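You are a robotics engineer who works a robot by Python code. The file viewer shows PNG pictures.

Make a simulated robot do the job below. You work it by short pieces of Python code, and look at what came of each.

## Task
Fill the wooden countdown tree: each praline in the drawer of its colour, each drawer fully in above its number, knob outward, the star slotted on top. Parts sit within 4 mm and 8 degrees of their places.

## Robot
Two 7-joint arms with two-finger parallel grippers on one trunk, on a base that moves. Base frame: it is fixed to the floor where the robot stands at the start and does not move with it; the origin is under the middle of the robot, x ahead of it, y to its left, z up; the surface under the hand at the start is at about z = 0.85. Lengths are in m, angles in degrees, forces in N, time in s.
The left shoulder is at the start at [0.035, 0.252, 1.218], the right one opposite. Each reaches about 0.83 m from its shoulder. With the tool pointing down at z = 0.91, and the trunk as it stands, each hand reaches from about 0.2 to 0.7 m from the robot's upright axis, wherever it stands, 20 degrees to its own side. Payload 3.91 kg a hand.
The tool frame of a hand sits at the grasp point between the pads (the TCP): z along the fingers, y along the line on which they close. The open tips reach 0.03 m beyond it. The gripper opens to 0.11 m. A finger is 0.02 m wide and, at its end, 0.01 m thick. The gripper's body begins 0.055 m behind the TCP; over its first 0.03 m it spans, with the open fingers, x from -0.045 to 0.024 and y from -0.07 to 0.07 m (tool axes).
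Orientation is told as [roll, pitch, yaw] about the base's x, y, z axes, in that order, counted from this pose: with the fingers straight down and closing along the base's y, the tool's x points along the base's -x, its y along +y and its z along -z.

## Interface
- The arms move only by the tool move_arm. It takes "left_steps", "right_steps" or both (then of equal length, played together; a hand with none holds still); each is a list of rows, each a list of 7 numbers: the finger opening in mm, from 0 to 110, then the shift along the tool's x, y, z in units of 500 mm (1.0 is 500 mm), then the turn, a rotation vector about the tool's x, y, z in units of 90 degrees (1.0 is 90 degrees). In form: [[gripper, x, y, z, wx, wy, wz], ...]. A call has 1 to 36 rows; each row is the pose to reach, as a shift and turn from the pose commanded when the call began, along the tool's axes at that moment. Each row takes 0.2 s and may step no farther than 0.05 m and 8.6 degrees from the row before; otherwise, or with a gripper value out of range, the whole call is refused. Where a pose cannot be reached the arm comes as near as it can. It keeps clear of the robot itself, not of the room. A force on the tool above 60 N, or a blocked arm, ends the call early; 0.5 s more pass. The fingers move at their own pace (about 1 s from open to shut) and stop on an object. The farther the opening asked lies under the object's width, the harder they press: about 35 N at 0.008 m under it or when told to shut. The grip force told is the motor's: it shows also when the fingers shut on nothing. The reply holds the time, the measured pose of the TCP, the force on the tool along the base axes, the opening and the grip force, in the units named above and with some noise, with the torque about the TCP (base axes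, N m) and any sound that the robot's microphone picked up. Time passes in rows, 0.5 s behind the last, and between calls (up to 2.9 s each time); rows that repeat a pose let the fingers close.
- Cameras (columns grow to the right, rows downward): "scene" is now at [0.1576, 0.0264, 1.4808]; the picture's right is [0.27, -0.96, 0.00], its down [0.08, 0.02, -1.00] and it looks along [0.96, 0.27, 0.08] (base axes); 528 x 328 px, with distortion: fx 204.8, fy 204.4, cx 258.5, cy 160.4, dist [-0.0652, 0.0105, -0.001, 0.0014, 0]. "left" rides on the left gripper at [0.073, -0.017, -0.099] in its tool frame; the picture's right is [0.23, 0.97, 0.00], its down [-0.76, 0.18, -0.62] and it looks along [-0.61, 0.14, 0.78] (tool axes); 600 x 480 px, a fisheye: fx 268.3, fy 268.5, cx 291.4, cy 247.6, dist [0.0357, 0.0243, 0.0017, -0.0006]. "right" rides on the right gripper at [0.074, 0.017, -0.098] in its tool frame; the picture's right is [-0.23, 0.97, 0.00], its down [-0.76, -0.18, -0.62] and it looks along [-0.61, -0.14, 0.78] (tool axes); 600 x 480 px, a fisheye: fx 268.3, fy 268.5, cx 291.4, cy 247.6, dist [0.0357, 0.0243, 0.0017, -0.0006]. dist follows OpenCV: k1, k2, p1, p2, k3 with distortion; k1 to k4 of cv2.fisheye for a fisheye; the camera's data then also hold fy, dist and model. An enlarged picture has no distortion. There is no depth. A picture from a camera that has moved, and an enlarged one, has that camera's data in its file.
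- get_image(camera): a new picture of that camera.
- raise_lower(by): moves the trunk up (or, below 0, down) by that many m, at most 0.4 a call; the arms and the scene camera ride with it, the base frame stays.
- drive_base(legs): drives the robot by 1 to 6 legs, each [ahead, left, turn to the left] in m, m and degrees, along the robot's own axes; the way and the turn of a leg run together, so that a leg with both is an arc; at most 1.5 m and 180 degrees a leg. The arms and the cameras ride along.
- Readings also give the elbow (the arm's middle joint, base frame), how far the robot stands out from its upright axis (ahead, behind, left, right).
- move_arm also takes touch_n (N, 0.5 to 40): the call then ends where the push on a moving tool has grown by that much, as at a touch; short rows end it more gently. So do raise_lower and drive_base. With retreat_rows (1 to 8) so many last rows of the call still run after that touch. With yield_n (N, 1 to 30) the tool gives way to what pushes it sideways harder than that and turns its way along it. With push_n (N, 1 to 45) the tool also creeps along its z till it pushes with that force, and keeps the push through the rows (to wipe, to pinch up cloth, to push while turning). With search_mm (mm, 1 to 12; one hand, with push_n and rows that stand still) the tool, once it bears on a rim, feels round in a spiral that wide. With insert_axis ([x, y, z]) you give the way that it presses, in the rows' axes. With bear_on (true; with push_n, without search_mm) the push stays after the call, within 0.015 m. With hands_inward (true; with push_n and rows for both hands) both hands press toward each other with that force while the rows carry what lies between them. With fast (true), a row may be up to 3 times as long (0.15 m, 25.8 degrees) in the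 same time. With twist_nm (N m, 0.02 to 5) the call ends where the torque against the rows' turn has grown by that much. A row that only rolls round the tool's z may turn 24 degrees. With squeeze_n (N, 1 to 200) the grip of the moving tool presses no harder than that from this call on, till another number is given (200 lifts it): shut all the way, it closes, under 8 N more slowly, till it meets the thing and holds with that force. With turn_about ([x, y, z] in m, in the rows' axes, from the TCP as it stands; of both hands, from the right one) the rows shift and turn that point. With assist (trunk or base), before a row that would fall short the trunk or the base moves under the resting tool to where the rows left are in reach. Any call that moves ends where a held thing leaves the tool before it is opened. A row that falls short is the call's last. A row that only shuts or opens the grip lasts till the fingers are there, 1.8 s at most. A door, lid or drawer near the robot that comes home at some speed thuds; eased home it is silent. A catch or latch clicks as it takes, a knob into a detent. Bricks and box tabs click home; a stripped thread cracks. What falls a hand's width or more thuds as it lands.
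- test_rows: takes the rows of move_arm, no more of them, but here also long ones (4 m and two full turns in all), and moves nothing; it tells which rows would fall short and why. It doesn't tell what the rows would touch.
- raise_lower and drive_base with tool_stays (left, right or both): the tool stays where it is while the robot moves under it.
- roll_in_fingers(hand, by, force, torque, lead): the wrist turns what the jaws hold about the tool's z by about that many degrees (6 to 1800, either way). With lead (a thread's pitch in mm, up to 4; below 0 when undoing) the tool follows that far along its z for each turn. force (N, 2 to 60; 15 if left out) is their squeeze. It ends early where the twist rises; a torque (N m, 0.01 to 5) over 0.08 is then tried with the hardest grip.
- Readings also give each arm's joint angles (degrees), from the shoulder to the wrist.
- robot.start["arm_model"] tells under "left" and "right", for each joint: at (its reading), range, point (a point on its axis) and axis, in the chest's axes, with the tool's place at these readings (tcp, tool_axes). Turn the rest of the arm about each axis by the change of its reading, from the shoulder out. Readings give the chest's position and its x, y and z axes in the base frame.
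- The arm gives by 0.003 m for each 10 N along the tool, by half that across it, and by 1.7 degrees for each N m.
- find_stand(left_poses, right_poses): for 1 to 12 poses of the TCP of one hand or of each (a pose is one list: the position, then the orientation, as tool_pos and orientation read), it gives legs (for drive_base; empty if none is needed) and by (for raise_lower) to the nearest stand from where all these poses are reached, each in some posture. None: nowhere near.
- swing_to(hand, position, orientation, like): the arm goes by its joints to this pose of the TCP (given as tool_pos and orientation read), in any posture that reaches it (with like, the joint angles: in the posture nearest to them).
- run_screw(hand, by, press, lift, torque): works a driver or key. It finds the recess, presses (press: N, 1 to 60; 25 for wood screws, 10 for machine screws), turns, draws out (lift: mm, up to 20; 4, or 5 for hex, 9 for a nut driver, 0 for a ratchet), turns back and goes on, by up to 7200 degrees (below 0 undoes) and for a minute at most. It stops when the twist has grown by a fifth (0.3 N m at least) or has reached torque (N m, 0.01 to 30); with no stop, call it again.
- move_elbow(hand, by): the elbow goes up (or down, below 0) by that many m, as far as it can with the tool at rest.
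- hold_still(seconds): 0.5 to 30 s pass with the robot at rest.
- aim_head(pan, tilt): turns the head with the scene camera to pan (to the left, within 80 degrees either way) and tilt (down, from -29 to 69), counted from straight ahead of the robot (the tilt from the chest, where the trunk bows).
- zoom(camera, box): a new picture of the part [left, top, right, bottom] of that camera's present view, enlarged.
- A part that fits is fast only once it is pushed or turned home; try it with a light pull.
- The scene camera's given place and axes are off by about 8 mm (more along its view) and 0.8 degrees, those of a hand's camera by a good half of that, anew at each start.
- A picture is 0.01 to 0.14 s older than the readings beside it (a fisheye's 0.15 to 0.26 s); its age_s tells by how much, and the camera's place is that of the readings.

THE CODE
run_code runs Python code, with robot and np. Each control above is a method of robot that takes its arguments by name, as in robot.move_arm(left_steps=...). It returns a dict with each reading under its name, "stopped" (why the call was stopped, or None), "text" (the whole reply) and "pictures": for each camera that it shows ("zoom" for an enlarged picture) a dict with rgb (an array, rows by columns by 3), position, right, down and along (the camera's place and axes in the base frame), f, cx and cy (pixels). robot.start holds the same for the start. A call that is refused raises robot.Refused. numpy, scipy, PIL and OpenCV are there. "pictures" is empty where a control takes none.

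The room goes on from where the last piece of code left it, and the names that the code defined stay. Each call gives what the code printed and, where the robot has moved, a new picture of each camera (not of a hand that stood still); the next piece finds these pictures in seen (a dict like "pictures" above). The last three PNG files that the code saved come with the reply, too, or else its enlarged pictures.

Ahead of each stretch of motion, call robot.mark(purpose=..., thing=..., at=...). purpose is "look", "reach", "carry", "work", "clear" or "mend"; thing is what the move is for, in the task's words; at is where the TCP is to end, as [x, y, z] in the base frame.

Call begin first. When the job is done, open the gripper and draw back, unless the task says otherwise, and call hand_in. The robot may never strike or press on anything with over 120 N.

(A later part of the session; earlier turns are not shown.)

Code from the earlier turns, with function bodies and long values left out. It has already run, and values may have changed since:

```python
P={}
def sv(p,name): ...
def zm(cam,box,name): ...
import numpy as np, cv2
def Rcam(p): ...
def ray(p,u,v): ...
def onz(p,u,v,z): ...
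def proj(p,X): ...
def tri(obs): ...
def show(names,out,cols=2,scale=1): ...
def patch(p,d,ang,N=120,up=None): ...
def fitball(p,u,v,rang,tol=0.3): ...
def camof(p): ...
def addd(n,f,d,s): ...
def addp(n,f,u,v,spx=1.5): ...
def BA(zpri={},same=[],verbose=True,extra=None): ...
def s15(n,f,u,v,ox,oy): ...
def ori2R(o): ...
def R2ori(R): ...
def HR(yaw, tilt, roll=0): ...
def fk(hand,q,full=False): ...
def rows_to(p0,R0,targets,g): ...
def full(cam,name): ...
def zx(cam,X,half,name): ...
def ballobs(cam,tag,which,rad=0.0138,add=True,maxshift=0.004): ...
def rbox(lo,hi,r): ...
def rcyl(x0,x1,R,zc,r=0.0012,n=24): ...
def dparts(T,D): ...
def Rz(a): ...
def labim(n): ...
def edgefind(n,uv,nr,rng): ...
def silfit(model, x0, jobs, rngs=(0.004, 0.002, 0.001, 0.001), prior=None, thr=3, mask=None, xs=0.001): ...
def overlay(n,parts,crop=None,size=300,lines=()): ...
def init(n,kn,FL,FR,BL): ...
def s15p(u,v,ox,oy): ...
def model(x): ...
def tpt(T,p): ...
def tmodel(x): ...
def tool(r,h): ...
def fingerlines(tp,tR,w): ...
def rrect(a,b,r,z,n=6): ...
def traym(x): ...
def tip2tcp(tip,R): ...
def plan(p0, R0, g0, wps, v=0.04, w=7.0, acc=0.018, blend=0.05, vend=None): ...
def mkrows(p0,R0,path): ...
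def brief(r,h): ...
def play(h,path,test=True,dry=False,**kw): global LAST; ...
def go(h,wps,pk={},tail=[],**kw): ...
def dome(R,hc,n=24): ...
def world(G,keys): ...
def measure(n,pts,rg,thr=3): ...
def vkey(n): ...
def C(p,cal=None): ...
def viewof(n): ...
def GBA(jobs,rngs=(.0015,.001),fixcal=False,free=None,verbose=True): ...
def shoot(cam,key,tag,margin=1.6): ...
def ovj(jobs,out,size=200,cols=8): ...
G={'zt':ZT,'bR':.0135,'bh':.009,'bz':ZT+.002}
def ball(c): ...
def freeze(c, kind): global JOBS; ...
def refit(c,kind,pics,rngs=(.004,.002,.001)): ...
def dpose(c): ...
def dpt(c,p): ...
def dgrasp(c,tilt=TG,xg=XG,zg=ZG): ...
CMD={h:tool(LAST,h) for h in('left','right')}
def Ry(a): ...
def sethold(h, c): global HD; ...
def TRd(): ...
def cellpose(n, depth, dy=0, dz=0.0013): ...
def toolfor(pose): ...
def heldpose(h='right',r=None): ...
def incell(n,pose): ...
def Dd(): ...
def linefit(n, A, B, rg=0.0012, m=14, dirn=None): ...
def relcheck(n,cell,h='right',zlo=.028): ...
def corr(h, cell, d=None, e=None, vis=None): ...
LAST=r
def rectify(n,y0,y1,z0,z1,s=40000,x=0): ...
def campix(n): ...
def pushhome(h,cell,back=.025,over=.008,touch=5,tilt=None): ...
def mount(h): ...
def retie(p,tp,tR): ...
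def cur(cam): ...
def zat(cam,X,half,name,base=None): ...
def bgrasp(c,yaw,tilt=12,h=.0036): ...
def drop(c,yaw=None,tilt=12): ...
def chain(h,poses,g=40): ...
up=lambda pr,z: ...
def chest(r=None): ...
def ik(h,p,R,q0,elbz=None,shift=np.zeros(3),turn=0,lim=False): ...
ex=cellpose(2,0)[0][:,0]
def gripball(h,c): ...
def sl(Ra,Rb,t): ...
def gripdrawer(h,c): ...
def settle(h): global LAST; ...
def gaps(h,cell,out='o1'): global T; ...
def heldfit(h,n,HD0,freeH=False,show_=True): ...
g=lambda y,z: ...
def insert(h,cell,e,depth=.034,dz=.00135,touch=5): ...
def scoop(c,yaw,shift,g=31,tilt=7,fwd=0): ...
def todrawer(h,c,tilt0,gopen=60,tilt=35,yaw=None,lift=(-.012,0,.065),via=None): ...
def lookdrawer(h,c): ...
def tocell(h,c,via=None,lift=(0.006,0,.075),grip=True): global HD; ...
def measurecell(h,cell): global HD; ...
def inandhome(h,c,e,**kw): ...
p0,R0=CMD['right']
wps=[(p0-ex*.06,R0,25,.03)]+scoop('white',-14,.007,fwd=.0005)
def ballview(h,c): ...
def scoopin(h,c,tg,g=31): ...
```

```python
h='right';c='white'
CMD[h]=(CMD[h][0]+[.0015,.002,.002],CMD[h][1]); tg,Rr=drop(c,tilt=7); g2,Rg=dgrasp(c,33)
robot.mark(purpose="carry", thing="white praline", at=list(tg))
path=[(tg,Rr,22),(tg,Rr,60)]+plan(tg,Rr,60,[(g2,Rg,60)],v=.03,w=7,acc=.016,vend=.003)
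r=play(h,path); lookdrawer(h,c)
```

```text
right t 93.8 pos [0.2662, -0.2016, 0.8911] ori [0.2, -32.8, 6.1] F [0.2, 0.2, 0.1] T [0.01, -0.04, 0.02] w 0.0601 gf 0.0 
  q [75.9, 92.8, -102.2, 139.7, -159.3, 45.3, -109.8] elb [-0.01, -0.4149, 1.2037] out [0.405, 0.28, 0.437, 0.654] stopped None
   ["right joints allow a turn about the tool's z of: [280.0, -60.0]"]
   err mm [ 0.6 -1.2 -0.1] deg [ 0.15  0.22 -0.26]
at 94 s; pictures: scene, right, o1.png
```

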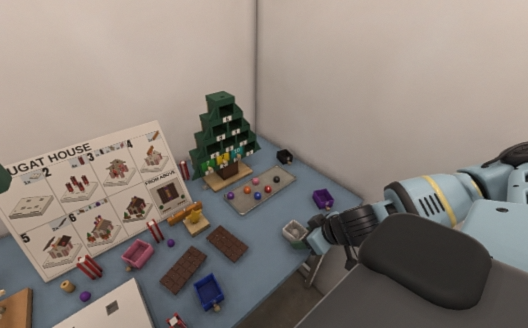

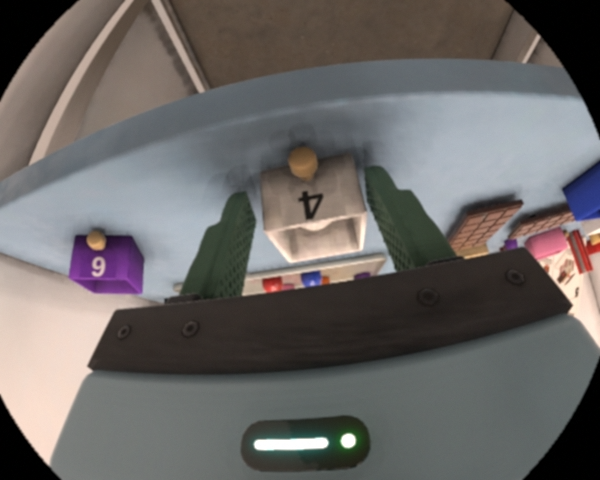

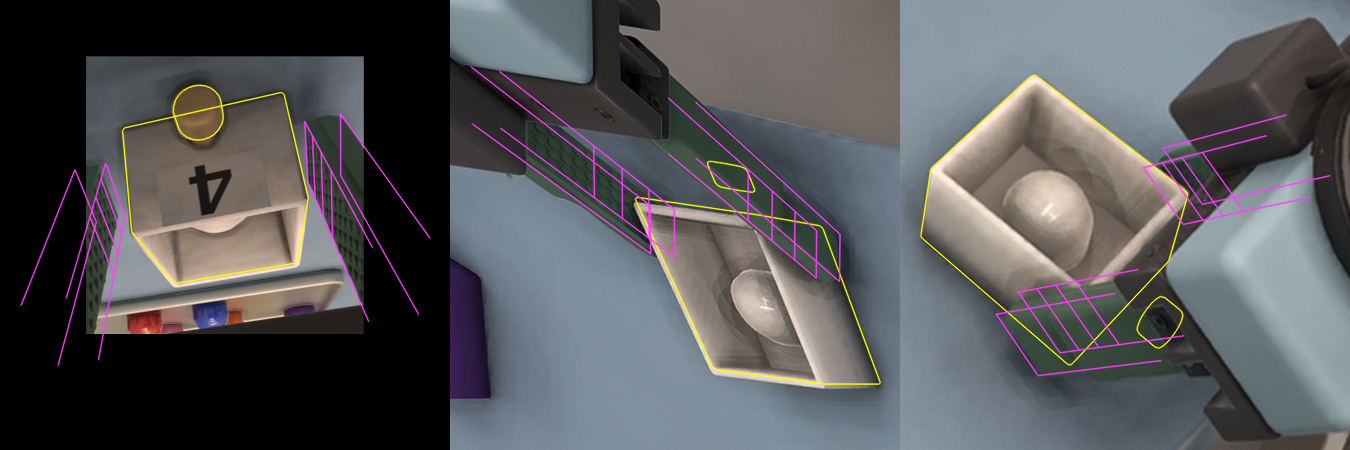

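```python
e=tocell('right','white',lift=(0.035,0,.07))
```

```text
right t 94.9 pos [0.267, -0.201, 0.8903] ori [0.2, -32.8, 6.1] F [-1.0, -0.2, 0.5] T [-0.03, -0.02, 0.02] w 0.0493 gf 20.9 
  q [75.9, 92.7, -102.2, 139.5, -159.4, 45.2, -109.8] elb [-0.0069, -0.4167, 1.2062] out [0.405, 0.28, 0.437, 0.654] stopped None
   ["right joints allow a turn about the tool's z of: [280.0, -60.0]"]
   err mm [ 1.4 -0.6 -0.9] deg [ 0.15  0.22 -0.26]
drawer in tool [0.0176 0.0007 0.0366] off-square deg [0.2607 0.1681]
right t 98.1 pos [0.5577, -0.1259, 1.047] ori [0.0, -32.6, 2.9] F [-0.5, 0.0, 0.3] T [-0.01, -0.01, 0.02] w 0.0493 gf 20.3 
  q [101.1, 51.2, -85.1, 95.7, -115.8, 67.2, -134.4] elb [0.2157, -0.325, 1.2002] out [0.634, 0.28, 0.437, 0.563] stopped None
   ["right joints allow a turn about the tool's z of: [340.0, -40.0]"]
   err mm [ 1.7 -2.2 -0.9] deg [-0.01  0.2   0.  ]
settled right [0.5575, -0.1259, 1.0467] [0.0, -32.4, 3.0] [0.9, -1.2, 0.8] err [ 1.5 -2.2 -1.2]
held fit: shift mm [-1.08 -0.82  1.17] turn deg [-0.09 -0.02  0.01] dH -0.0 med 0.07
drawer {'L': 0.05, 'R': 0.01, 'top': -0.08} labels {'ry': 0.48, 'rz': 0.16}
model (array([-3.95, -2.92, -0.45]), array([-0.09,  0.38,  0.12]))
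at 99 s; pictures: scene, right, o1.png
```

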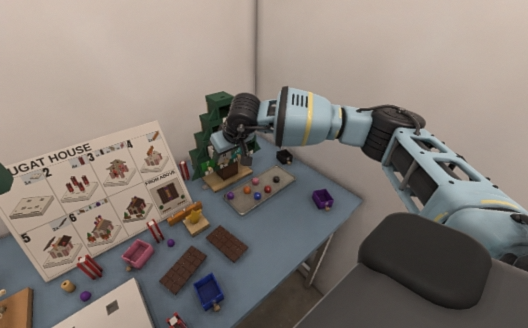

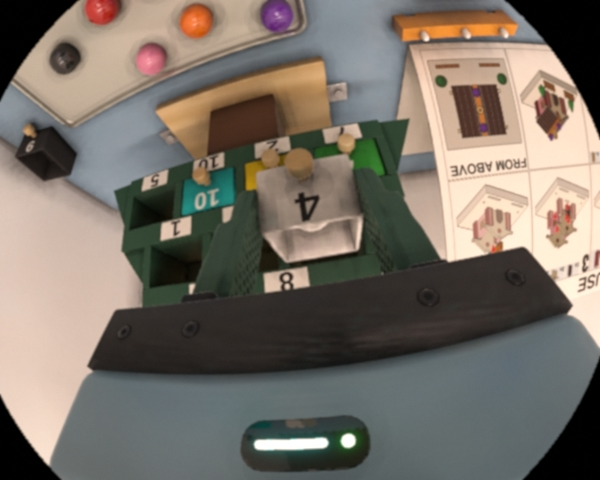

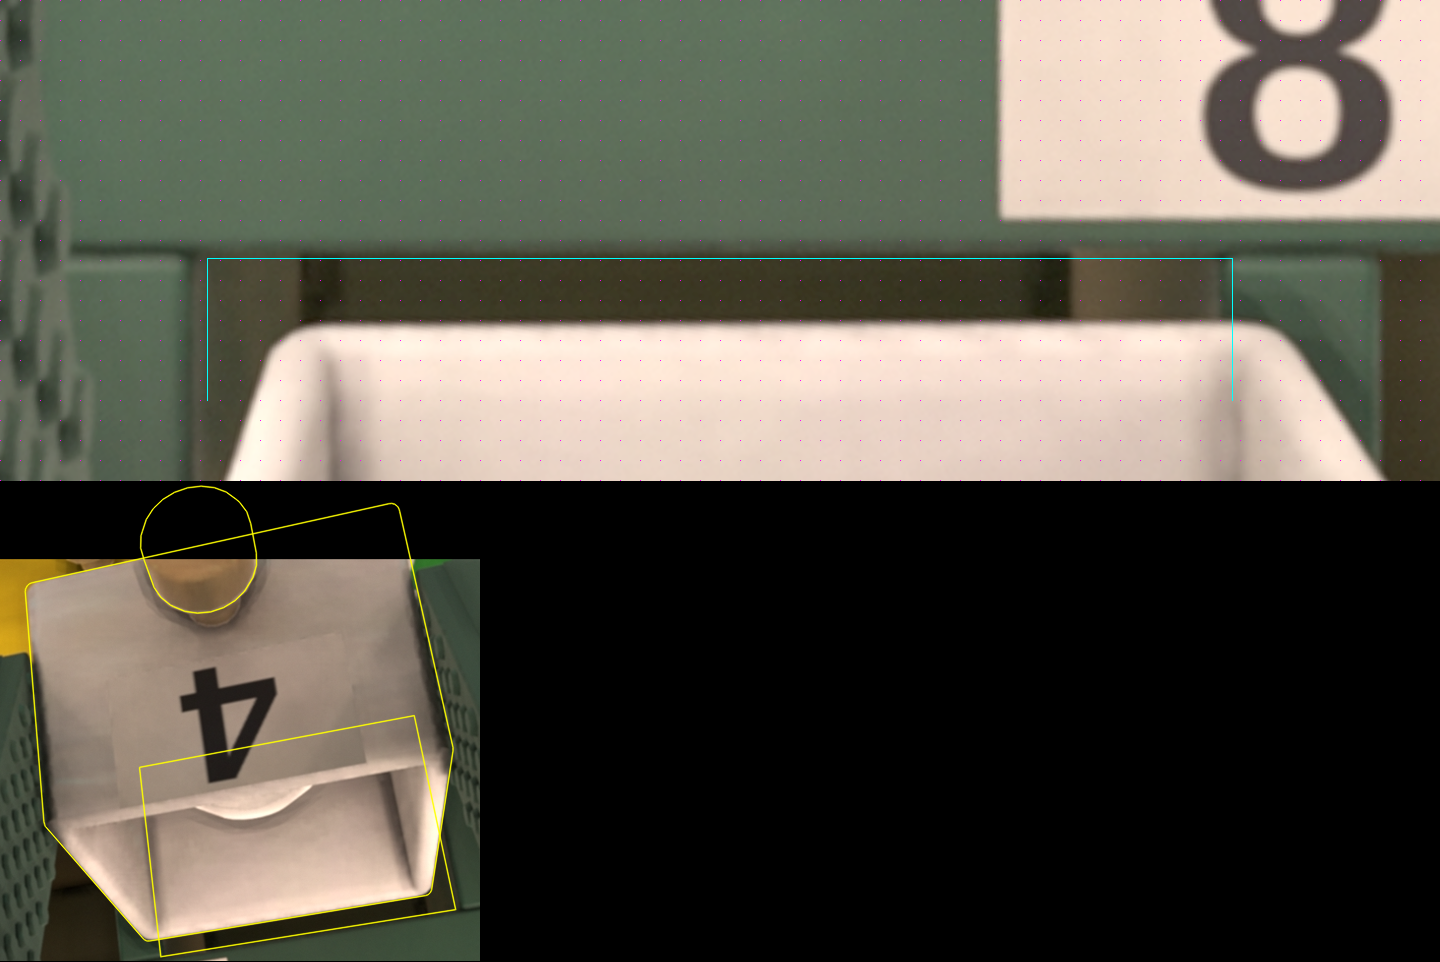

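```python
r=inandhome('right','white',e)
```

```text
seen dy,dz,yaw [-0.48 -0.16  0.  ]
total offset at rear [ 1.13 -2.59 -1.8 ] [-0.02  0.4   0.1 ]
right t 101.3 pos [0.5952, -0.1204, 1.048] ori [0.4, -32.9, 2.3] F [0.6, 0.1, -0.3] T [0.0, -0.01, 0.01] w 0.0493 gf 21.2 
  q [103.0, 45.8, -86.6, 86.3, -113.8, 65.0, -137.5] elb [0.2388, -0.3042, 1.2047] out [0.671, 0.28, 0.437, 0.539] stopped None
   ["right joints allow a turn about the tool's z of: [340.0, -30.0]"]
   err mm [ 1.7 -2.  -1.5] deg [ 0.23  0.3  -0.26]
(array([34.31,  0.38,  1.38]), array([ 0.24, -0.12, -0.37]))
right t 104.2 pos [0.5692, -0.1225, 1.0442] ori [0.4, -32.9, 2.3] F [-0.5, -0.4, 0.2] T [0.0, 0.03, -0.03] w 0.0252 gf 0.0 
  q [102.5, 49.4, -86.7, 93.2, -115.4, 65.9, -134.0] elb [0.2212, -0.3165, 1.2028] out [0.645, 0.28, 0.437, 0.555] stopped None
   ["right joints allow a turn about the tool's z of: [340.0, -40.0]"]
   err mm [ 1.  -2.8 -2.2] deg [ 0.23  0.3  -0.26]
right t 106.3 pos [0.5986, -0.121, 1.0442] ori [0.4, -32.9, 2.3] F [-0.8, 0.2, 0.5] T [0.02, 0.0, 0.0] w 0.0252 gf 0.1 
  q [102.4, 45.1, -86.2, 84.8, -113.9, 64.6, -138.3] elb [0.2389, -0.298, 1.2024] out [0.675, 0.28, 0.437, 0.536] stopped stopped in row 8 (right hand): the force on the tool changed by as much as was asked; the commanded pose now lies on the row's line, as far along as the tool got
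   ["right joints allow a turn about the tool's z of: [340.0, -30.0]", "stopped in row 8 (right hand): the force on the tool changed by as much as was asked; the commanded pose now lies on the row's line, as far along as the tool got"]
   err mm [-6.3 -3.2 -2.2] deg [ 0.23  0.3  -0.26]
finger corner past the face by mm 0.7121804547528546
at 106 s; pictures: scene, right
```

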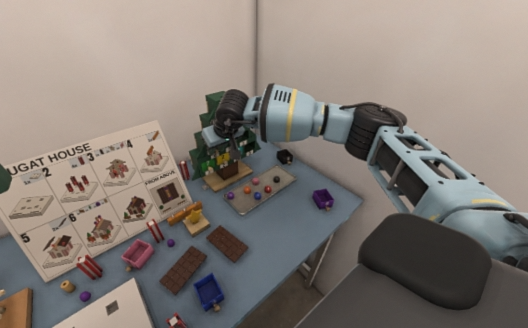

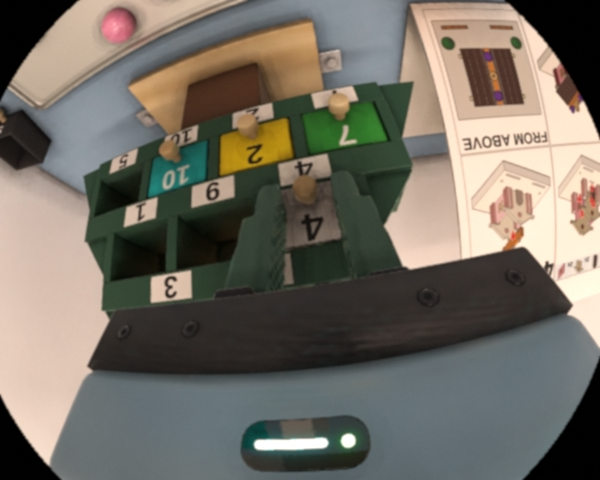

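```python
p=P['or1']; p.pop('view',None); retie(p,np.array([0.536,-0.1531,0.9779]),ori2R([-.3,-35.1,3.0]))
q=C('or1'); print('orange bottom edge',onz(q,208,301,.85),onz(q,432,268,.85),onz(q,452,283,.85),'base corner',onz(q,451,162,.85),onz(q,451,162,.862))
zx('scene',[.8,-.49,.87],28,'w1'); zx('scene',[.3,-.49,.85],28,'w2')
zx('left',[.82,.68,.85],50,'w3')
tp,tR=tool(LAST,'right'); X=tp+tR@[-.03,0,-.09]
zx('left',X,55,'w4'); zx('scene',X,30,'w5')
box=lambda x0,x1,y0,y1,z0,z1:np.array([[x,y,z] for x in(x0,x1) for y in(y0,y1) for z in(z0,z1)])
def boxl(b):
    return [b[[i,j]] for i in range(8) for j in range(i) if bin(i^j).count('1')==1]
B=box(-.045,.024,-.07,.07,-.085,-.055)@tR.T+tp
show(['w1','w2','w3',overlay('w4',[],lines=boxl(B)),overlay('w5',[],lines=boxl(B))],'o1',cols=3)
```

```text
orange bottom edge [ 0.7847 -0.3553  0.85  ] [ 0.7874 -0.2983  0.85  ] [ 0.798  -0.2975  0.85  ] base corner [ 0.7363 -0.2724  0.85  ] [ 0.7142 -0.2638  0.862 ]
at 106 s; pictures: o1.png
```

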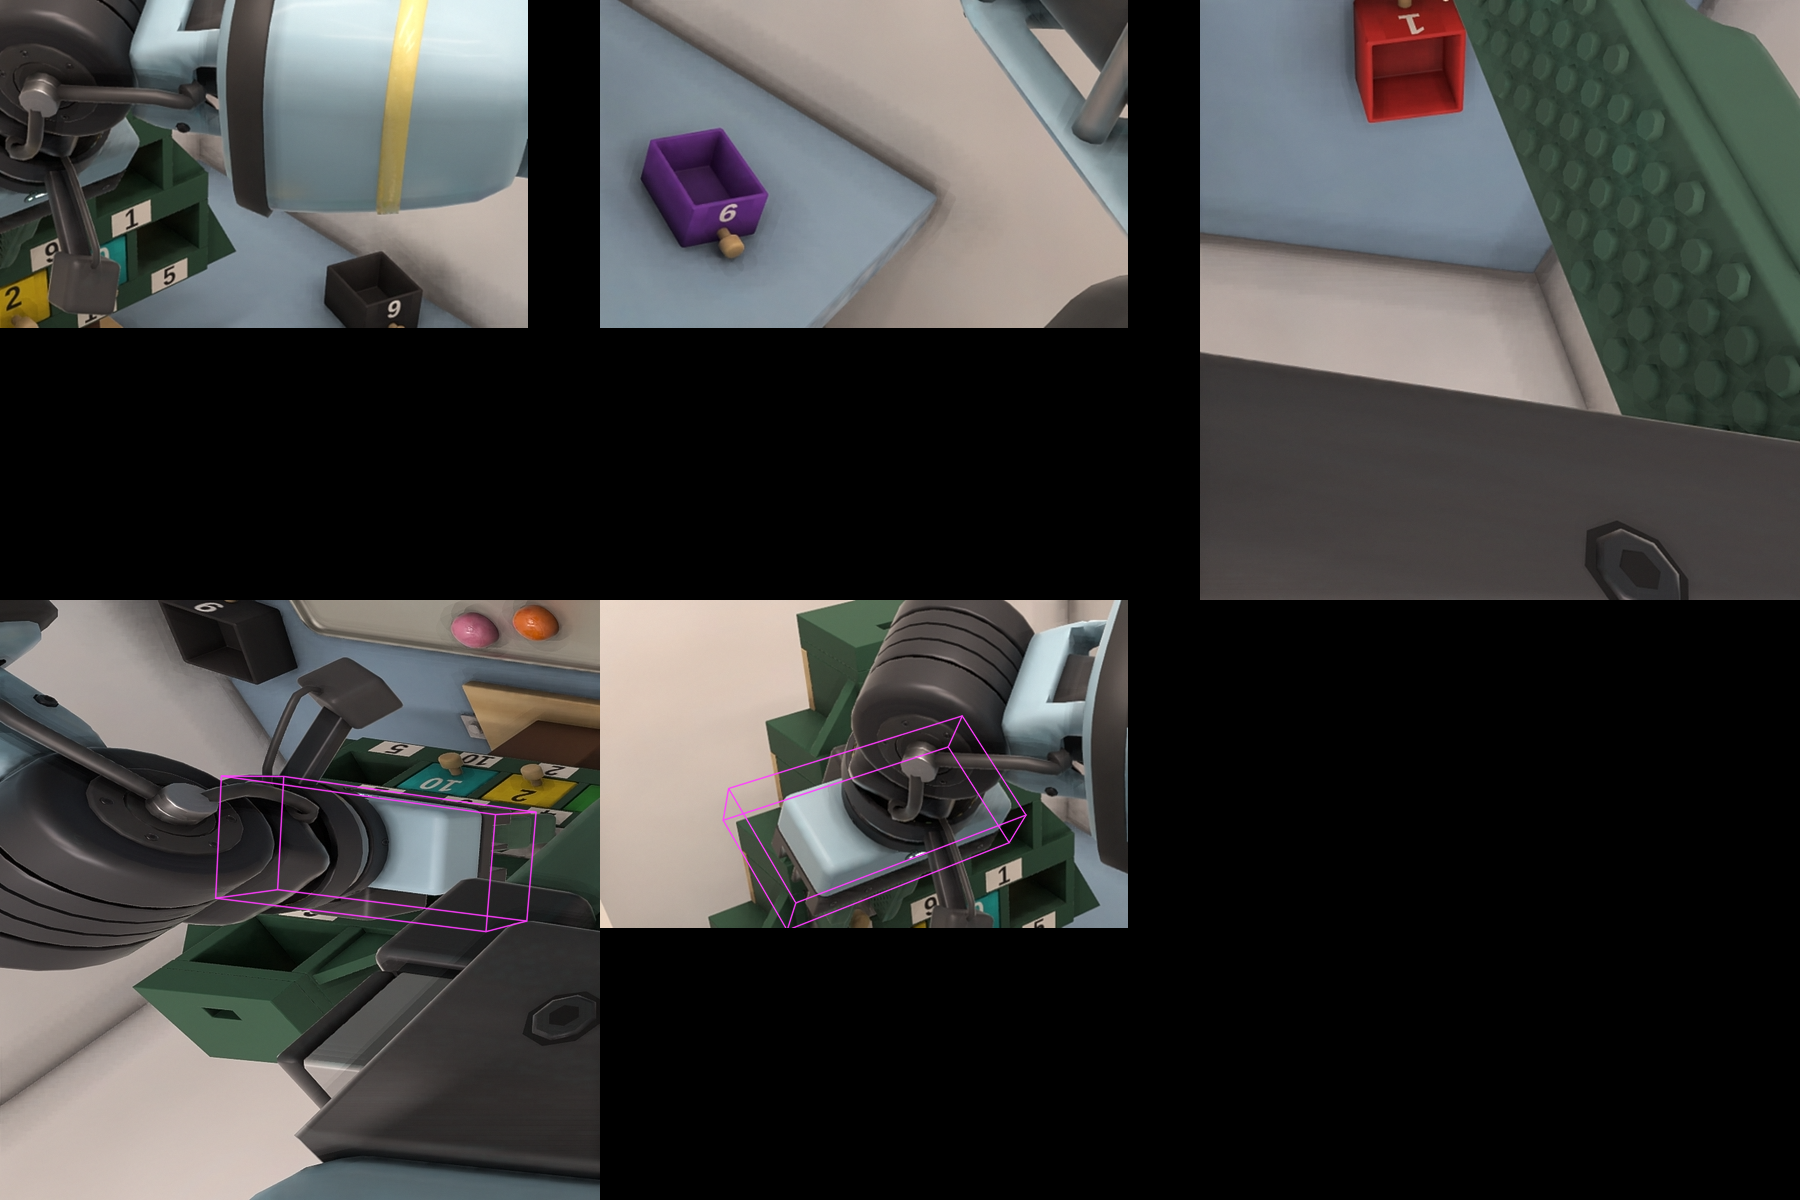

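```python
print('back left corner',onz(C('w3'),335,272,.85),onz(C('w3'),2,234,.85),'front right',onz(C('w2'),337,199,.85),onz(C('w2'),30,3,.85))
print('right wall/floor',onz(C('l2dr'),445,155,0),onz(C('l2dr'),488,392,0),onz(C('z7'),385,105,0),onz(C('z7'),400,260,0))
print('left wall/floor',onz(C('z5'),215,325,0),onz(C('z5'),345,0,0), 'table front left',onz(C('z5'),385,371,.85))
print('back right corner',onz(C('s2tree'),*s15p(535,191,0,0),.85), onz(C('z9'),203,92,.85))
A=np.array([.7847,-.3553,.85]);B=np.array([.7874,-.2983,.85]); u=(B-A)/np.linalg.norm(B-A); nrm=np.array([u[1],-u[0],0]); print(np.degrees(np.arctan2(u[1],u[0])))
ims=[]
for f0,yaw in ((A+nrm*.0248,np.degrees(np.arctan2(u[1],u[0]))),(B+nrm*.0248,np.degrees(np.arctan2(-u[1],-u[0])))):
    ims.append(overlay('or1',dparts((Rz(yaw),f0),Dd())))
show(ims,'o1')
# older pictures that may show it
X=[.81,-.33,.87]
for n,p in P.items():
    if 'rgb' in p and 'cam' in p and p['cam']=='right':
        uv=proj(C(n),X)[0]
        if 0<uv[0]<600 and 0<uv[1]<p['rgb'].shape[0]: print(n,uv.round(0),p['position'])
```

```text
back left corner [0.8072 0.7175 0.85  ] [0.8209 0.5024 0.85  ] front right [ 0.25   -0.5005  0.85  ] [ 0.4988 -0.4943  0.85  ]
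right wall/floor [-0.1629 -0.5269 -0.    ] [ 0.2206 -0.5149  0.    ] [-0.1653 -0.5229  0.    ] [ 0.1576 -0.5158  0.    ]
left wall/floor [0.0968 0.6914 0.    ] [-0.5862  0.6413  0.    ] table front left [0.1944 0.682  0.85  ]
back right corner [ 0.8721 -0.4782  0.85  ] [ 0.7944 -0.4775  0.85  ]
87.28801653255502
r0 [278. 301.] [ 0.1847 -0.1309  1.4032]
z6 [290. 596.] [ 0.1846 -0.1309  1.4032]
z8 [ 51. 587.] [ 0.1846 -0.1309  1.4032]
z16 [133. 474.] [ 0.1858 -0.131   1.4042]
r3_tL10 [ 63. 458.] [ 0.3072 -0.1253  1.1257]
r3_tL1 [221. 141.] [ 0.3072 -0.1253  1.1257]
r3_yT [417. 477.] [ 0.3072 -0.1253  1.1257]
r4_yT [260. 334.] [ 0.3482 -0.1388  0.9879]
r5_yT [260. 334.] [ 0.3481 -0.1387  0.988 ]
r9_dgreen [538. 523.] [ 0.2441 -0.1056  0.9277]
r9_dwhite [462. 590.] [ 0.2422 -0.1061  0.9267]
or1 [353. 392.] [ 0.4184 -0.1417  1.0155]
r10_tL5 [527. 356.] [ 0.4422 -0.1424  1.0286]
a4 [491. 226.] [ 0.4426 -0.1417  1.0284]
or2 [347. 341.] [ 0.4416 -0.2014  1.0322]
at 106 s; pictures: o1.png
```

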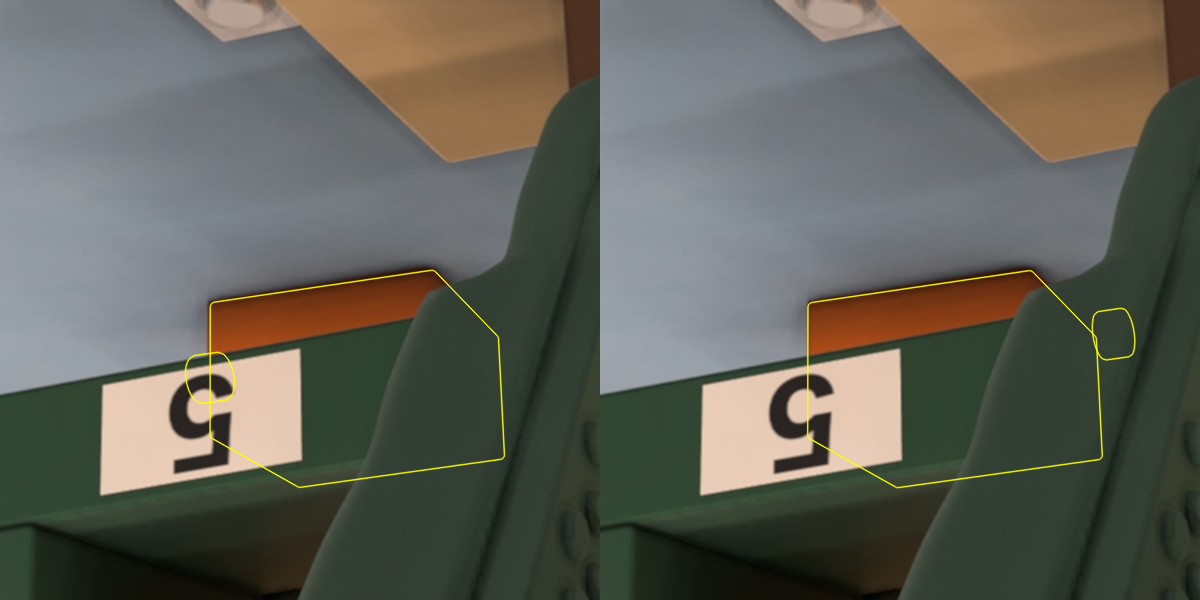

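```python
p=robot.zoom(camera='left',box=[170,0,400,90])['pictures']['zoom']; p['cam']='left'; retie(p,*tool(LAST,'left')); P['body']=p
b=cur('left'); 
ims=[overlay('body',[],lines=[np.array([[x,y,.85] for y in np.linspace(-.1,.45,30)]) for x in (0,.05,.1,.15)])]
show(ims+['z8'],'o1')
for tl,yw in ((0,-93),(20,0),(-20,-177)):
    R=HR(yw,tl); pz=tip2tcp([.811,-.328,.872],R)
    print(tl,yw,robot.find_stand(right_poses=[list(map(float,pz))+list(map(float,R2ori(R)))])['text'])
for x in (.62,.66,.70,.74,.78):
    R=HR(-93,0); print(x,robot.find_stand(right_poses=[[x,-.08,.902]+list(map(float,R2ori(R)))])['text'].replace('\n',' '))
```

```text
0 -93 legs: [[0.225, -0.15, 0.0], [0.0, 0.0, 30.0]]
by: 0.0
20 0 legs: [[0.225, -0.075, 0.0], [0.0, 0.0, 15.0]]
by: 0.0
-20 -177 legs: [[0.225, -0.15, 0.0], [0.0, 0.0, 15.0]]
by: 0.0
0.62 legs: [[0.15, 0.0, 0.0]] by: 0.0
0.66 legs: [[0.15, 0.0, 0.0]] by: -0.1
0.7 legs: [[0.225, 0.0, 0.0]] by: 0.0
0.74 legs: [[0.15, 0.0, 0.0], [0.0, 0.0, 15.0]] by: -0.1
0.78 legs: [[0.225, 0.0, 0.0], [0.0, 0.0, 15.0]] by: 0.0
at 106 s; pictures: scene, o1.png
```

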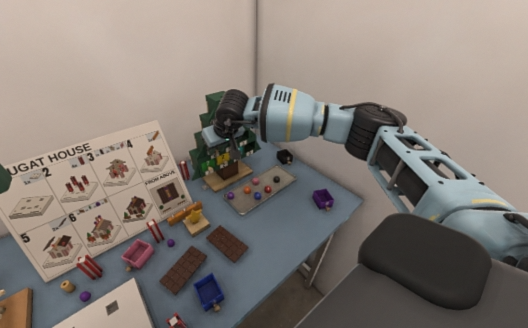

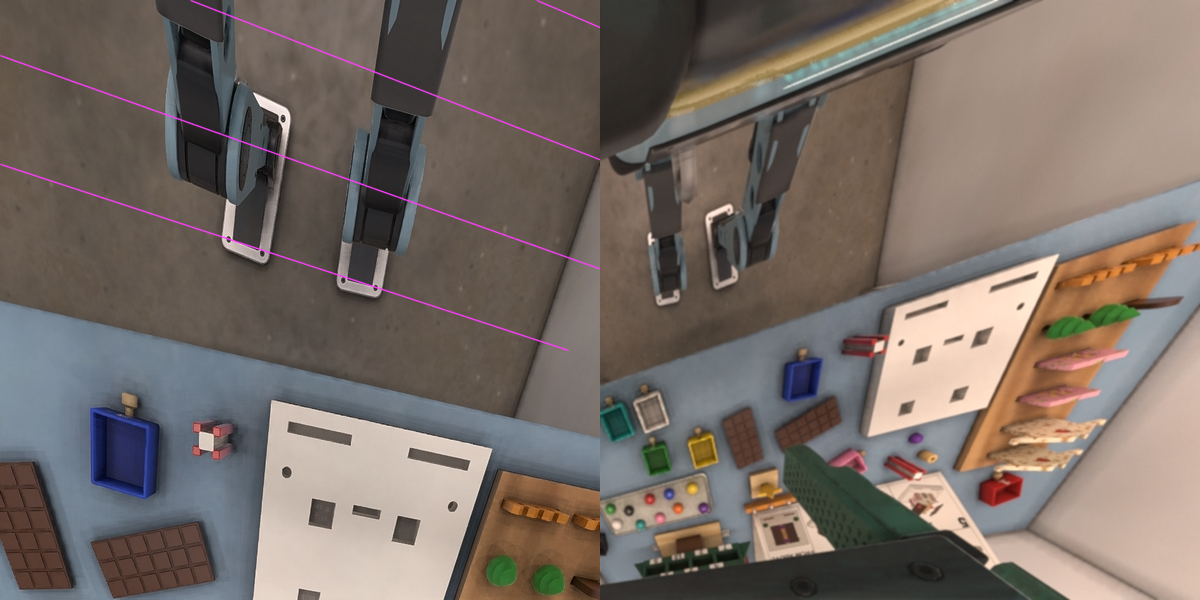

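```python
for n,pts in (('z5',[(180,88),(130,66),(10,5),(220,55)]),('z7',[(600,40),(545,5)]),('z8',[(40,172),(130,135),(340,45)])):
    for uv in pts: print(n,uv,[onz(C(n),*uv,z).round(3) for z in (.8,.85,1.0)])
def ikx(h,p,R,q0,base,turn,ez=None):
    b=np.array(LAST['robot x, y, heading'][:2]+[0]); return ik(h,p,R,np.array(q0,float),ez,shift=np.array([base[0],base[1],0])-b,turn=turn-LAST['robot x, y, heading'][2],lim=True)
for base,turn in (((.13,.05),15),((.12,.02),20),((.10,.0),25),((.15,.05),10)):
    print(base,turn)
    for name,R,tip in (('vert-93',HR(-93,0),[.811,-.328,.872]),('flip15',HR(-177,-15),[.811,-.328,.872]),('flip25',HR(-177,-25),[.811,-.328,.872])):
        q,pts,e=ikx('right',tip2tcp(tip,R),R,[90,45,-90,40,-90,70,-80],base,turn,1.19); print('  ',name,q.round(0),'sh',pts[1].round(2),'elb',pts[3].round(2),'wr',pts[5].round(2),round(e,2))
    for name,(p,R) in (('blackg',dgrasp('black')),('blackdrop',drop('black')),('c5',toolfor(cellpose(5,.04))),('c9',toolfor(cellpose(9,-.06))),('borange',bgrasp('orange',0)),('bblack',bgrasp('black',0))):
        q,pts,e=ikx('right',p,R,[90,60,-90,90,-110,60,-140],base,turn,1.19); print('  ',name,q.round(0),'elb',pts[3].round(2),round(e,2))
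```

```text
z5 (180, 88) [array([-0.003,  0.161,  0.8  ]), array([0.02 , 0.154, 0.85 ]), array([0.089, 0.134, 1.   ])]
z5 (130, 66) [array([-0.003,  0.091,  0.8  ]), array([0.02, 0.09, 0.85]), array([0.089, 0.087, 1.   ])]
z5 (10, 5) [array([-0.006, -0.062,  0.8  ]), array([ 0.017, -0.05 ,  0.85 ]), array([ 0.087, -0.016,  1.   ])]
z5 (220, 55) [array([-0.035,  0.199,  0.8  ]), array([-0.009,  0.19 ,  0.85 ]), array([0.067, 0.16 , 1.   ])]
z7 (600, 40) [array([-0.017,  0.076,  0.8  ]), array([0.007, 0.076, 0.85 ]), array([0.079, 0.077, 1.   ])]
z7 (545, 5) [array([-0.022,  0.007,  0.8  ]), array([0.003, 0.013, 0.85 ]), array([0.076, 0.03 , 1.   ])]
z8 (40, 172) [array([ 0.008, -0.14 ,  0.8  ]), array([ 0.023, -0.14 ,  0.85 ]), array([ 0.069, -0.14 ,  1.   ])]
z8 (130, 135) [array([ 0.007, -0.014,  0.8  ]), array([ 0.022, -0.024,  0.85 ]), array([ 0.068, -0.056,  1.   ])]
z8 (340, 45) [array([0.002, 0.233, 0.8  ]), array([0.018, 0.202, 0.85 ]), array([0.065, 0.109, 1.   ])]
(0.13, 0.05) 15
   vert-93 [ 102.   50. -112.   48.  -75.   70.  -76.] sh [ 0.23 -0.19  1.22] elb [ 0.52 -0.35  1.19] wr [ 0.81 -0.33  1.09] 0.0
   flip15 [ 100.   62. -105.   70.  -92.   55.   22.] sh [ 0.23 -0.19  1.22] elb [ 0.48 -0.41  1.19] wr [ 0.75 -0.33  1.08] 0.0
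   flip25 [  99.   68. -106.   80. -103.   45.   32.] sh [ 0.23 -0.19  1.22] elb [ 0.45 -0.44  1.19] wr [ 0.72 -0.33  1.07] 0.0
   blackg [ 112.  113. -128.  123. -146.   42. -116.] elb [ 0.21 -0.52  1.19] 0.0
   blackdrop [ 121.  103. -122.  110. -107.   65. -142.] elb [ 0.27 -0.52  1.19] 0.0
   c5 [ 137.   97. -134.  136. -130.   65. -119.] elb [ 0.31 -0.51  1.19] 0.0
   c9 [  77.   80.  -55.  141. -105.   90. -110.] elb [ 0.39 -0.48  1.19] 7.69
   borange [  98.   76. -114.  136. -128.   68.  -95.] elb [ 0.42 -0.46  1.19] 0.0
   bblack [ 116.  103. -131.  134. -125.   63. -125.] elb [ 0.27 -0.52  1.19] 0.0
(0.12, 0.02) 20
   vert-93 [ 101.   57. -108.   55.  -79.   70.  -70.] sh [ 0.24 -0.21  1.22] elb [ 0.52 -0.38  1.19] wr [ 0.81 -0.33  1.09] 0.0
   flip15 [  98.   68. -103.   75.  -95.   56.   28.] sh [ 0.24 -0.21  1.22] elb [ 0.48 -0.44  1.19] wr [ 0.75 -0.33  1.08] 0.0
   flip25 [  97.   73. -103.   85. -107.   46.   38.] sh [ 0.24 -0.21  1.22] elb [ 0.46 -0.46  1.19] wr [ 0.72 -0.33  1.07] 0.0
   blackg [ 111.  118. -128.  127. -150.   45. -112.] elb [ 0.22 -0.54  1.19] 0.0
   blackdrop [ 117.  108. -118.  114. -109.   66. -138.] elb [ 0.28 -0.54  1.19] 0.0
   c5 [ 129.  100. -125.  139. -133.   68. -114.] elb [ 0.33 -0.53  1.19] 0.0
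   c9 [  83.   78.  -60.  141. -105.   95. -102.] elb [ 0.44 -0.48  1.19] 8.38
   borange [  98.   76. -115.  138. -130.   70.  -89.] elb [ 0.45 -0.47  1.19] 0.0
   bblack [ 114.  106. -130.  137. -128.   64. -119.] elb [ 0.29 -0.54  1.19] 0.0
(0.1, 0.0) 25
   vert-93 [ 101.   61. -107.   56.  -80.   70.  -69.] sh [ 0.24 -0.22  1.22] elb [ 0.52 -0.39  1.19] wr [ 0.81 -0.33  1.09] 0.0
   flip15 [  97.   72. -101.   76.  -96.   56.   29.] sh [ 0.24 -0.22  1.22] elb [ 0.49 -0.44  1.19] wr [ 0.75 -0.33  1.08] 0.0
   flip25 [  93.   77. -100.   85. -108.   47.   40.] sh [ 0.24 -0.22  1.22] elb [ 0.46 -0.46  1.19] wr [ 0.72 -0.33  1.07] 0.0
   blackg [ 110.  122. -128.  128. -152.   46. -110.] elb [ 0.22 -0.55  1.19] 0.0
   blackdrop [ 115.  113. -116.  115. -110.   66. -136.] elb [ 0.28 -0.55  1.19] 0.0
   c5 [ 123.  103. -120.  139. -133.   69. -112.] elb [ 0.34 -0.53  1.19] 0.0
   c9 [  79.   79.  -57.  141. -106.   97.  -99.] elb [ 0.45 -0.47  1.19] 8.25
   borange [  95.   79. -112.  137. -129.   70.  -88.] elb [ 0.45 -0.47  1.19] 0.0
   bblack [ 113.  109. -129.  138. -128.   64. -117.] elb [ 0.3  -0.54  1.19] 0.0
(0.15, 0.05) 10
   vert-93 [ 103.   44. -112.   48.  -75.   70.  -75.] sh [ 0.23 -0.19  1.22] elb [ 0.52 -0.36  1.19] wr [ 0.81 -0.33  1.09] 0.0
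   flip15 [ 101.   57. -106.   71.  -92.   56.   23.] sh [ 0.23 -0.19  1.22] elb [ 0.48 -0.42  1.19] wr [ 0.75 -0.33  1.08] 0.0
   flip25 [ 100.   62. -107.   80. -104.   45.   34.] sh [ 0.23 -0.19  1.22] elb [ 0.45 -0.44  1.19] wr [ 0.72 -0.33  1.07] 0.0
   blackg [ 113.  107. -130.  124. -147.   43. -114.] elb [ 0.21 -0.53  1.19] 0.0
   blackdrop [ 132.   98. -133.  111. -107.   65. -141.] elb [ 0.28 -0.52  1.19] 0.0
   c5 [  21.   86.  -18.  136. -131.   66. -117.] elb [ 0.32 -0.52  1.19] 0.0
   c9 [  89.   73.  -68.  141. -106.   92. -107.] elb [ 0.41 -0.48  1.19] 7.61
   borange [ 101.   69. -116.  136. -128.   69.  -94.] elb [ 0.42 -0.47  1.19] 0.0
   bblack [ 126.   97. -140.  134. -125.   63. -122.] elb [ 0.28 -0.52  1.19] 0.0
at 106 s; pictures: none, as the robot has not moved
```

```python
p0,R0=CMD['right']
wps=[(p0-ex*.065,R0,25,.03)]+scoop('purple',4,-.009,fwd=-.0005)
wps[1]=(wps[1][0]+[-.008,0,0],)+wps[1][1:]
print(chain('right',[w[:2] for w in wps]+[up(wps[-1][:2],.06),up(drop('purple',tilt=7),.03),drop('purple',tilt=7),dgrasp('purple'),up(dgrasp('purple'),.06),toolfor(cellpose(6,-.06)),toolfor(cellpose(6,.04))]))
robot.mark(purpose="reach", thing="purple praline", at=list(wps[-1][0]))
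r=go('right',wps[:3],pk=dict(v=.038,acc=.014,vend=.002))
ballview('right','purple')
```

```text
every row is in reach
right t 108.7 pos [0.5461, -0.1274, 0.8939] ori [-0.1, -7.1, 4.0] F [1.2, 0.0, 0.5] T [0.0, 0.01, -0.01] w 0.0307 gf 0.1 
  q [92.4, 38.4, -89.9, 70.8, -101.5, 72.0, -149.8] elb [0.2557, -0.2679, 1.1515] out [0.635, 0.28, 0.437, 0.502] stopped None
   ["right joints allow a turn about the tool's z of: [330.0, -20.0]"]
   err mm [ 1.5 -1.5 -0.6] deg [-0.09 -0.11 -0.01]
tip over floor [ 1.573  -1.5233 10.3286]
at 109 s; pictures: scene, right, o1.png
```

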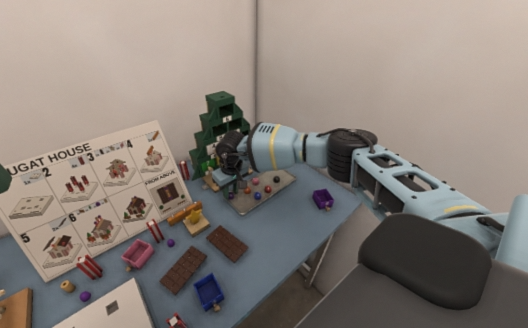

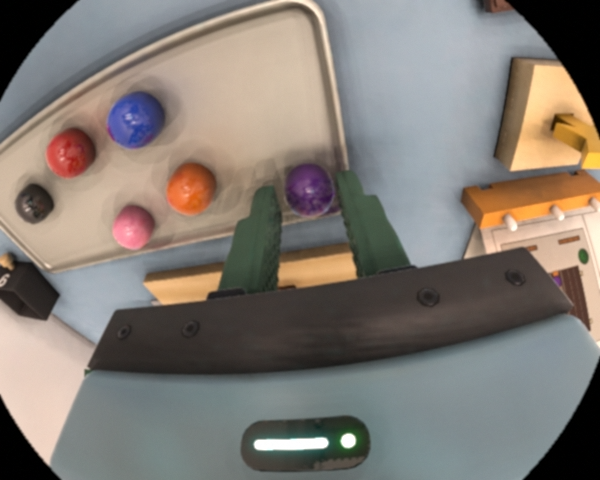

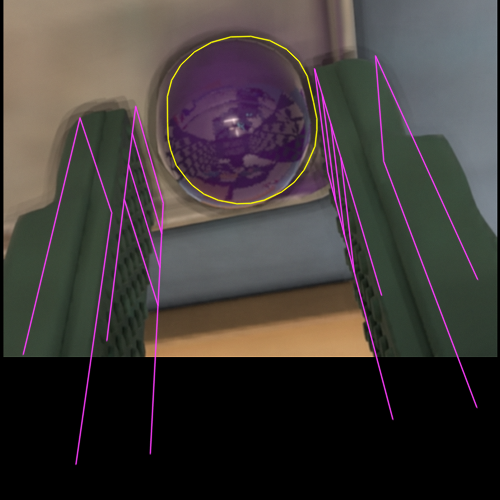

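```python
scoopin('right','purple',wps[-1][0]+[0,-.0005,0])
show([cv2.imread('o1.png')[...,::-1]],'o2')
def todrawer(h,c,tilt0,gopen=60,tilt=35,yaw=None,lift=(-.012,0,.065),via=None):
    p0,R0=CMD[h]; tg,Rr=drop(c,yaw,tilt=tilt0); dirn=(p0-tg)*[1,1,0]; dirn/=np.linalg.norm(dirn)
    robot.mark(purpose="carry", thing=c+" praline", at=list(tg))
    r=go(h,[(p0+lift,R0,22,.04)]+(via or [])+[(tg+dirn*.012+[0,0,.03],Rr,22,.035),(tg,Rr,22)],pk=dict(v=.04,acc=.015,vend=.003))
    tp,tR=tool(LAST,h); print('tip in drawer frame',dpose(c)[0].T@(tp+.03*tR[:,2]-dpose(c)[1])*1000)
    assert r[h+'_grip_width']>.0245 and np.linalg.norm(tp-tg)<.007
    pre=[]
    if np.linalg.norm((tp-tg)[:2])>.003: CMD[h]=(CMD[h][0]+.7*(tp-tg),CMD[h][1]); pre=[(tg,Rr,22)]
    g2,Rg=dgrasp(c,tilt)
    path=pre+[(tg,Rr,gopen)]+plan(tg,Rr,gopen,[(g2,Rg,gopen)],v=.03,w=7,acc=.016,vend=.003)
    robot.mark(purpose="reach", thing=c+" drawer", at=list(g2))
    r=play(h,path); lookdrawer(h,c)
todrawer('right','purple',7,lift=(-.02,-.005,.065))
```

```text
right t 109.8 pos [0.5445, -0.1327, 0.8882] ori [-0.1, -7.1, 4.0] F [0.2, -0.2, -0.3] T [-0.02, -0.01, 0.04] w 0.0307 gf 0.1 
  q [91.7, 39.0, -90.0, 70.5, -101.6, 71.2, -150.6] elb [0.2512, -0.2702, 1.15] out [0.633, 0.28, 0.437, 0.504] stopped None
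   ["right joints allow a turn about the tool's z of: [330.0, -20.0]"]
   err mm [-0.7  2.7  1.2] deg [0. 0. 0.]
tip over floor [-0.027  -6.8233  4.6286]
right t 110.6 pos [0.5444, -0.1326, 0.8882] ori [-0.1, -7.1, 4.0] F [0.2, -0.3, -0.1] T [-0.01, 0.0, 0.05] w 0.026 gf 6.3 
  q [91.7, 39.0, -90.0, 70.5, -101.6, 71.2, -150.6] elb [0.2512, -0.2702, 1.15] out [0.633, 0.28, 0.437, 0.504] stopped None
   ["right joints allow a turn about the tool's z of: [330.0, -20.0]"]
   err mm [-0.8  2.8  1.2] deg [0. 0. 0.]
tip over floor [-0.127  -6.7233  4.6286]
right t 113.7 pos [0.3358, -0.3701, 0.9197] ori [-0.1, -6.9, -23.8] F [-0.1, 0.5, -0.1] T [-0.01, 0.04, 0.01] w 0.026 gf 7.0 
  q [88.2, 87.5, -90.3, 103.1, -100.0, 66.8, -138.2] elb [0.0254, -0.4156, 1.2059] out [0.427, 0.28, 0.437, 0.642] stopped None
   ["right joints allow a turn about the tool's z of: [310.0, -30.0]"]
   err mm [0.1 0.9 1.2] deg [-0.05  0.13  0.22]
tip in drawer frame [29.0383  0.8639 39.8664]
right t 116.1 pos [0.3032, -0.3556, 0.8935] ori [0.2, -35.0, -24.0] F [-0.1, 0.3, 0.2] T [-0.01, 0.02, -0.02] w 0.0603 gf 0.0 
  q [79.8, 97.2, -100.0, 122.5, -150.8, 44.0, -98.2] elb [-0.0299, -0.4146, 1.2187] out [0.405, 0.28, 0.437, 0.651] stopped None
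   ["right joints allow a turn about the tool's z of: [280.0, -70.0]"]
   err mm [-2.4  2.   2.9] deg [ 0.15 -0.07  0.15]
at 116 s; pictures: scene, right, o2.png, o1.png
```

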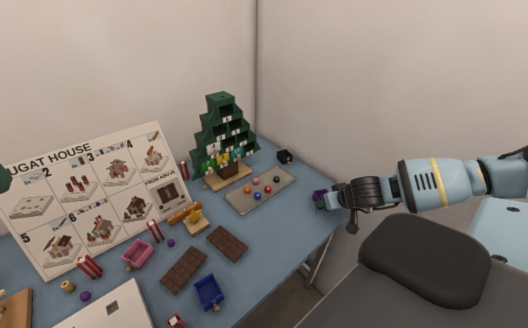

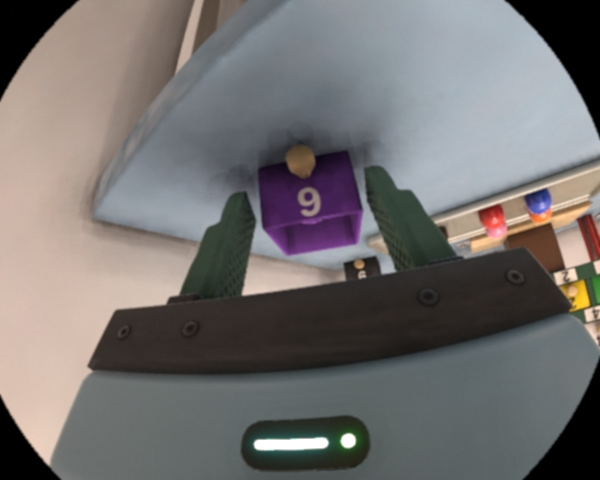

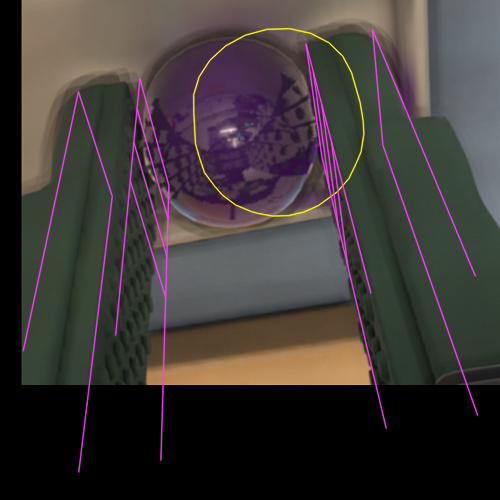

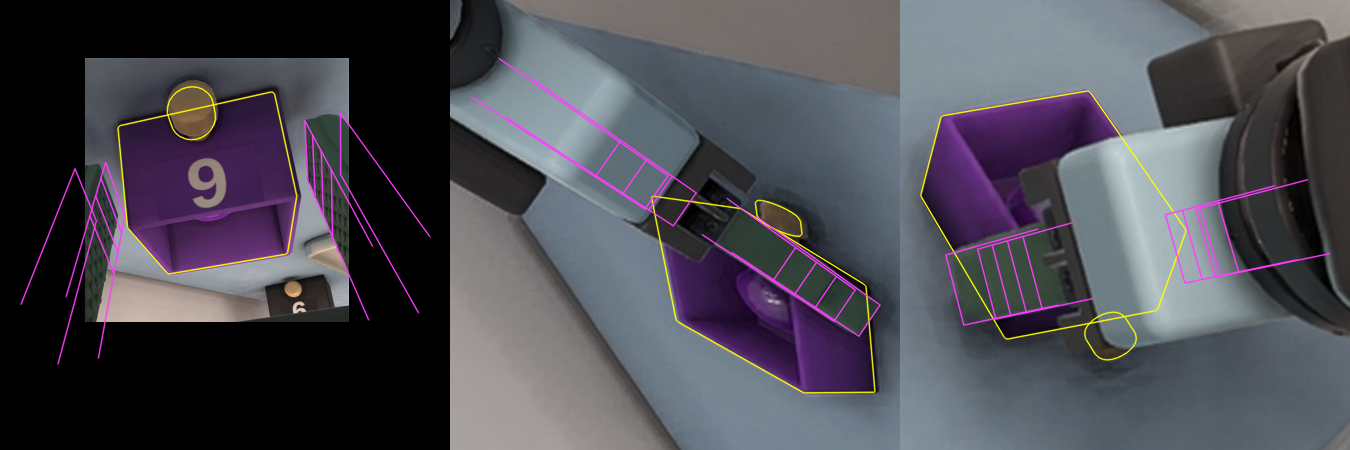

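```python
e=tocell('right','purple',lift=(0.015,0.005,.07))
```

```text
right t 117.1 pos [0.3034, -0.3556, 0.8933] ori [0.2, -35.0, -24.0] F [0.0, 0.0, 0.2] T [-0.03, 0.04, 0.0] w 0.0495 gf 20.9 
  q [79.7, 97.1, -100.0, 122.5, -150.8, 44.0, -98.2] elb [-0.0299, -0.4146, 1.2187] out [0.405, 0.28, 0.437, 0.651] stopped None
   ["right joints allow a turn about the tool's z of: [280.0, -70.0]"]
   err mm [-2.2  2.   2.7] deg [ 0.15 -0.07  0.15]
drawer in tool [ 0.0166 -0.0011  0.0412] off-square deg [-0.1451  0.1638]
right t 120.8 pos [0.5542, -0.1819, 1.165] ori [-0.3, -35.1, 3.2] F [0.4, 0.6, -0.1] T [0.0, 0.01, -0.01] w 0.0495 gf 20.1 
  q [110.1, 56.3, -76.8, 93.7, -106.9, 76.8, -145.7] elb [0.1942, -0.3448, 1.2369] out [0.631, 0.28, 0.437, 0.585] stopped None
   ["right joints allow a turn about the tool's z of: [350.0, -20.0]"]
   err mm [ 0.3  1.3 -0.3] deg [-0.24 -0.11  0.13]
settled right [0.5543, -0.1818, 1.1649] [-0.3, -35.0, 3.3] [0.0, -0.2, -0.3] err [ 0.4  1.4 -0.4]
held fit: shift mm [-4.01 -0.82  1.65] turn deg [-0.05 -0.11  0.16] dH -0.0 med 0.09
drawer {'L': 0.06, 'R': 0.09, 'top': -0.08} labels {}
model (array([-7.58,  0.85,  1.36]), array([-0.3 , -0.11,  0.39]))
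at 121 s; pictures: scene, right, o1.png
```

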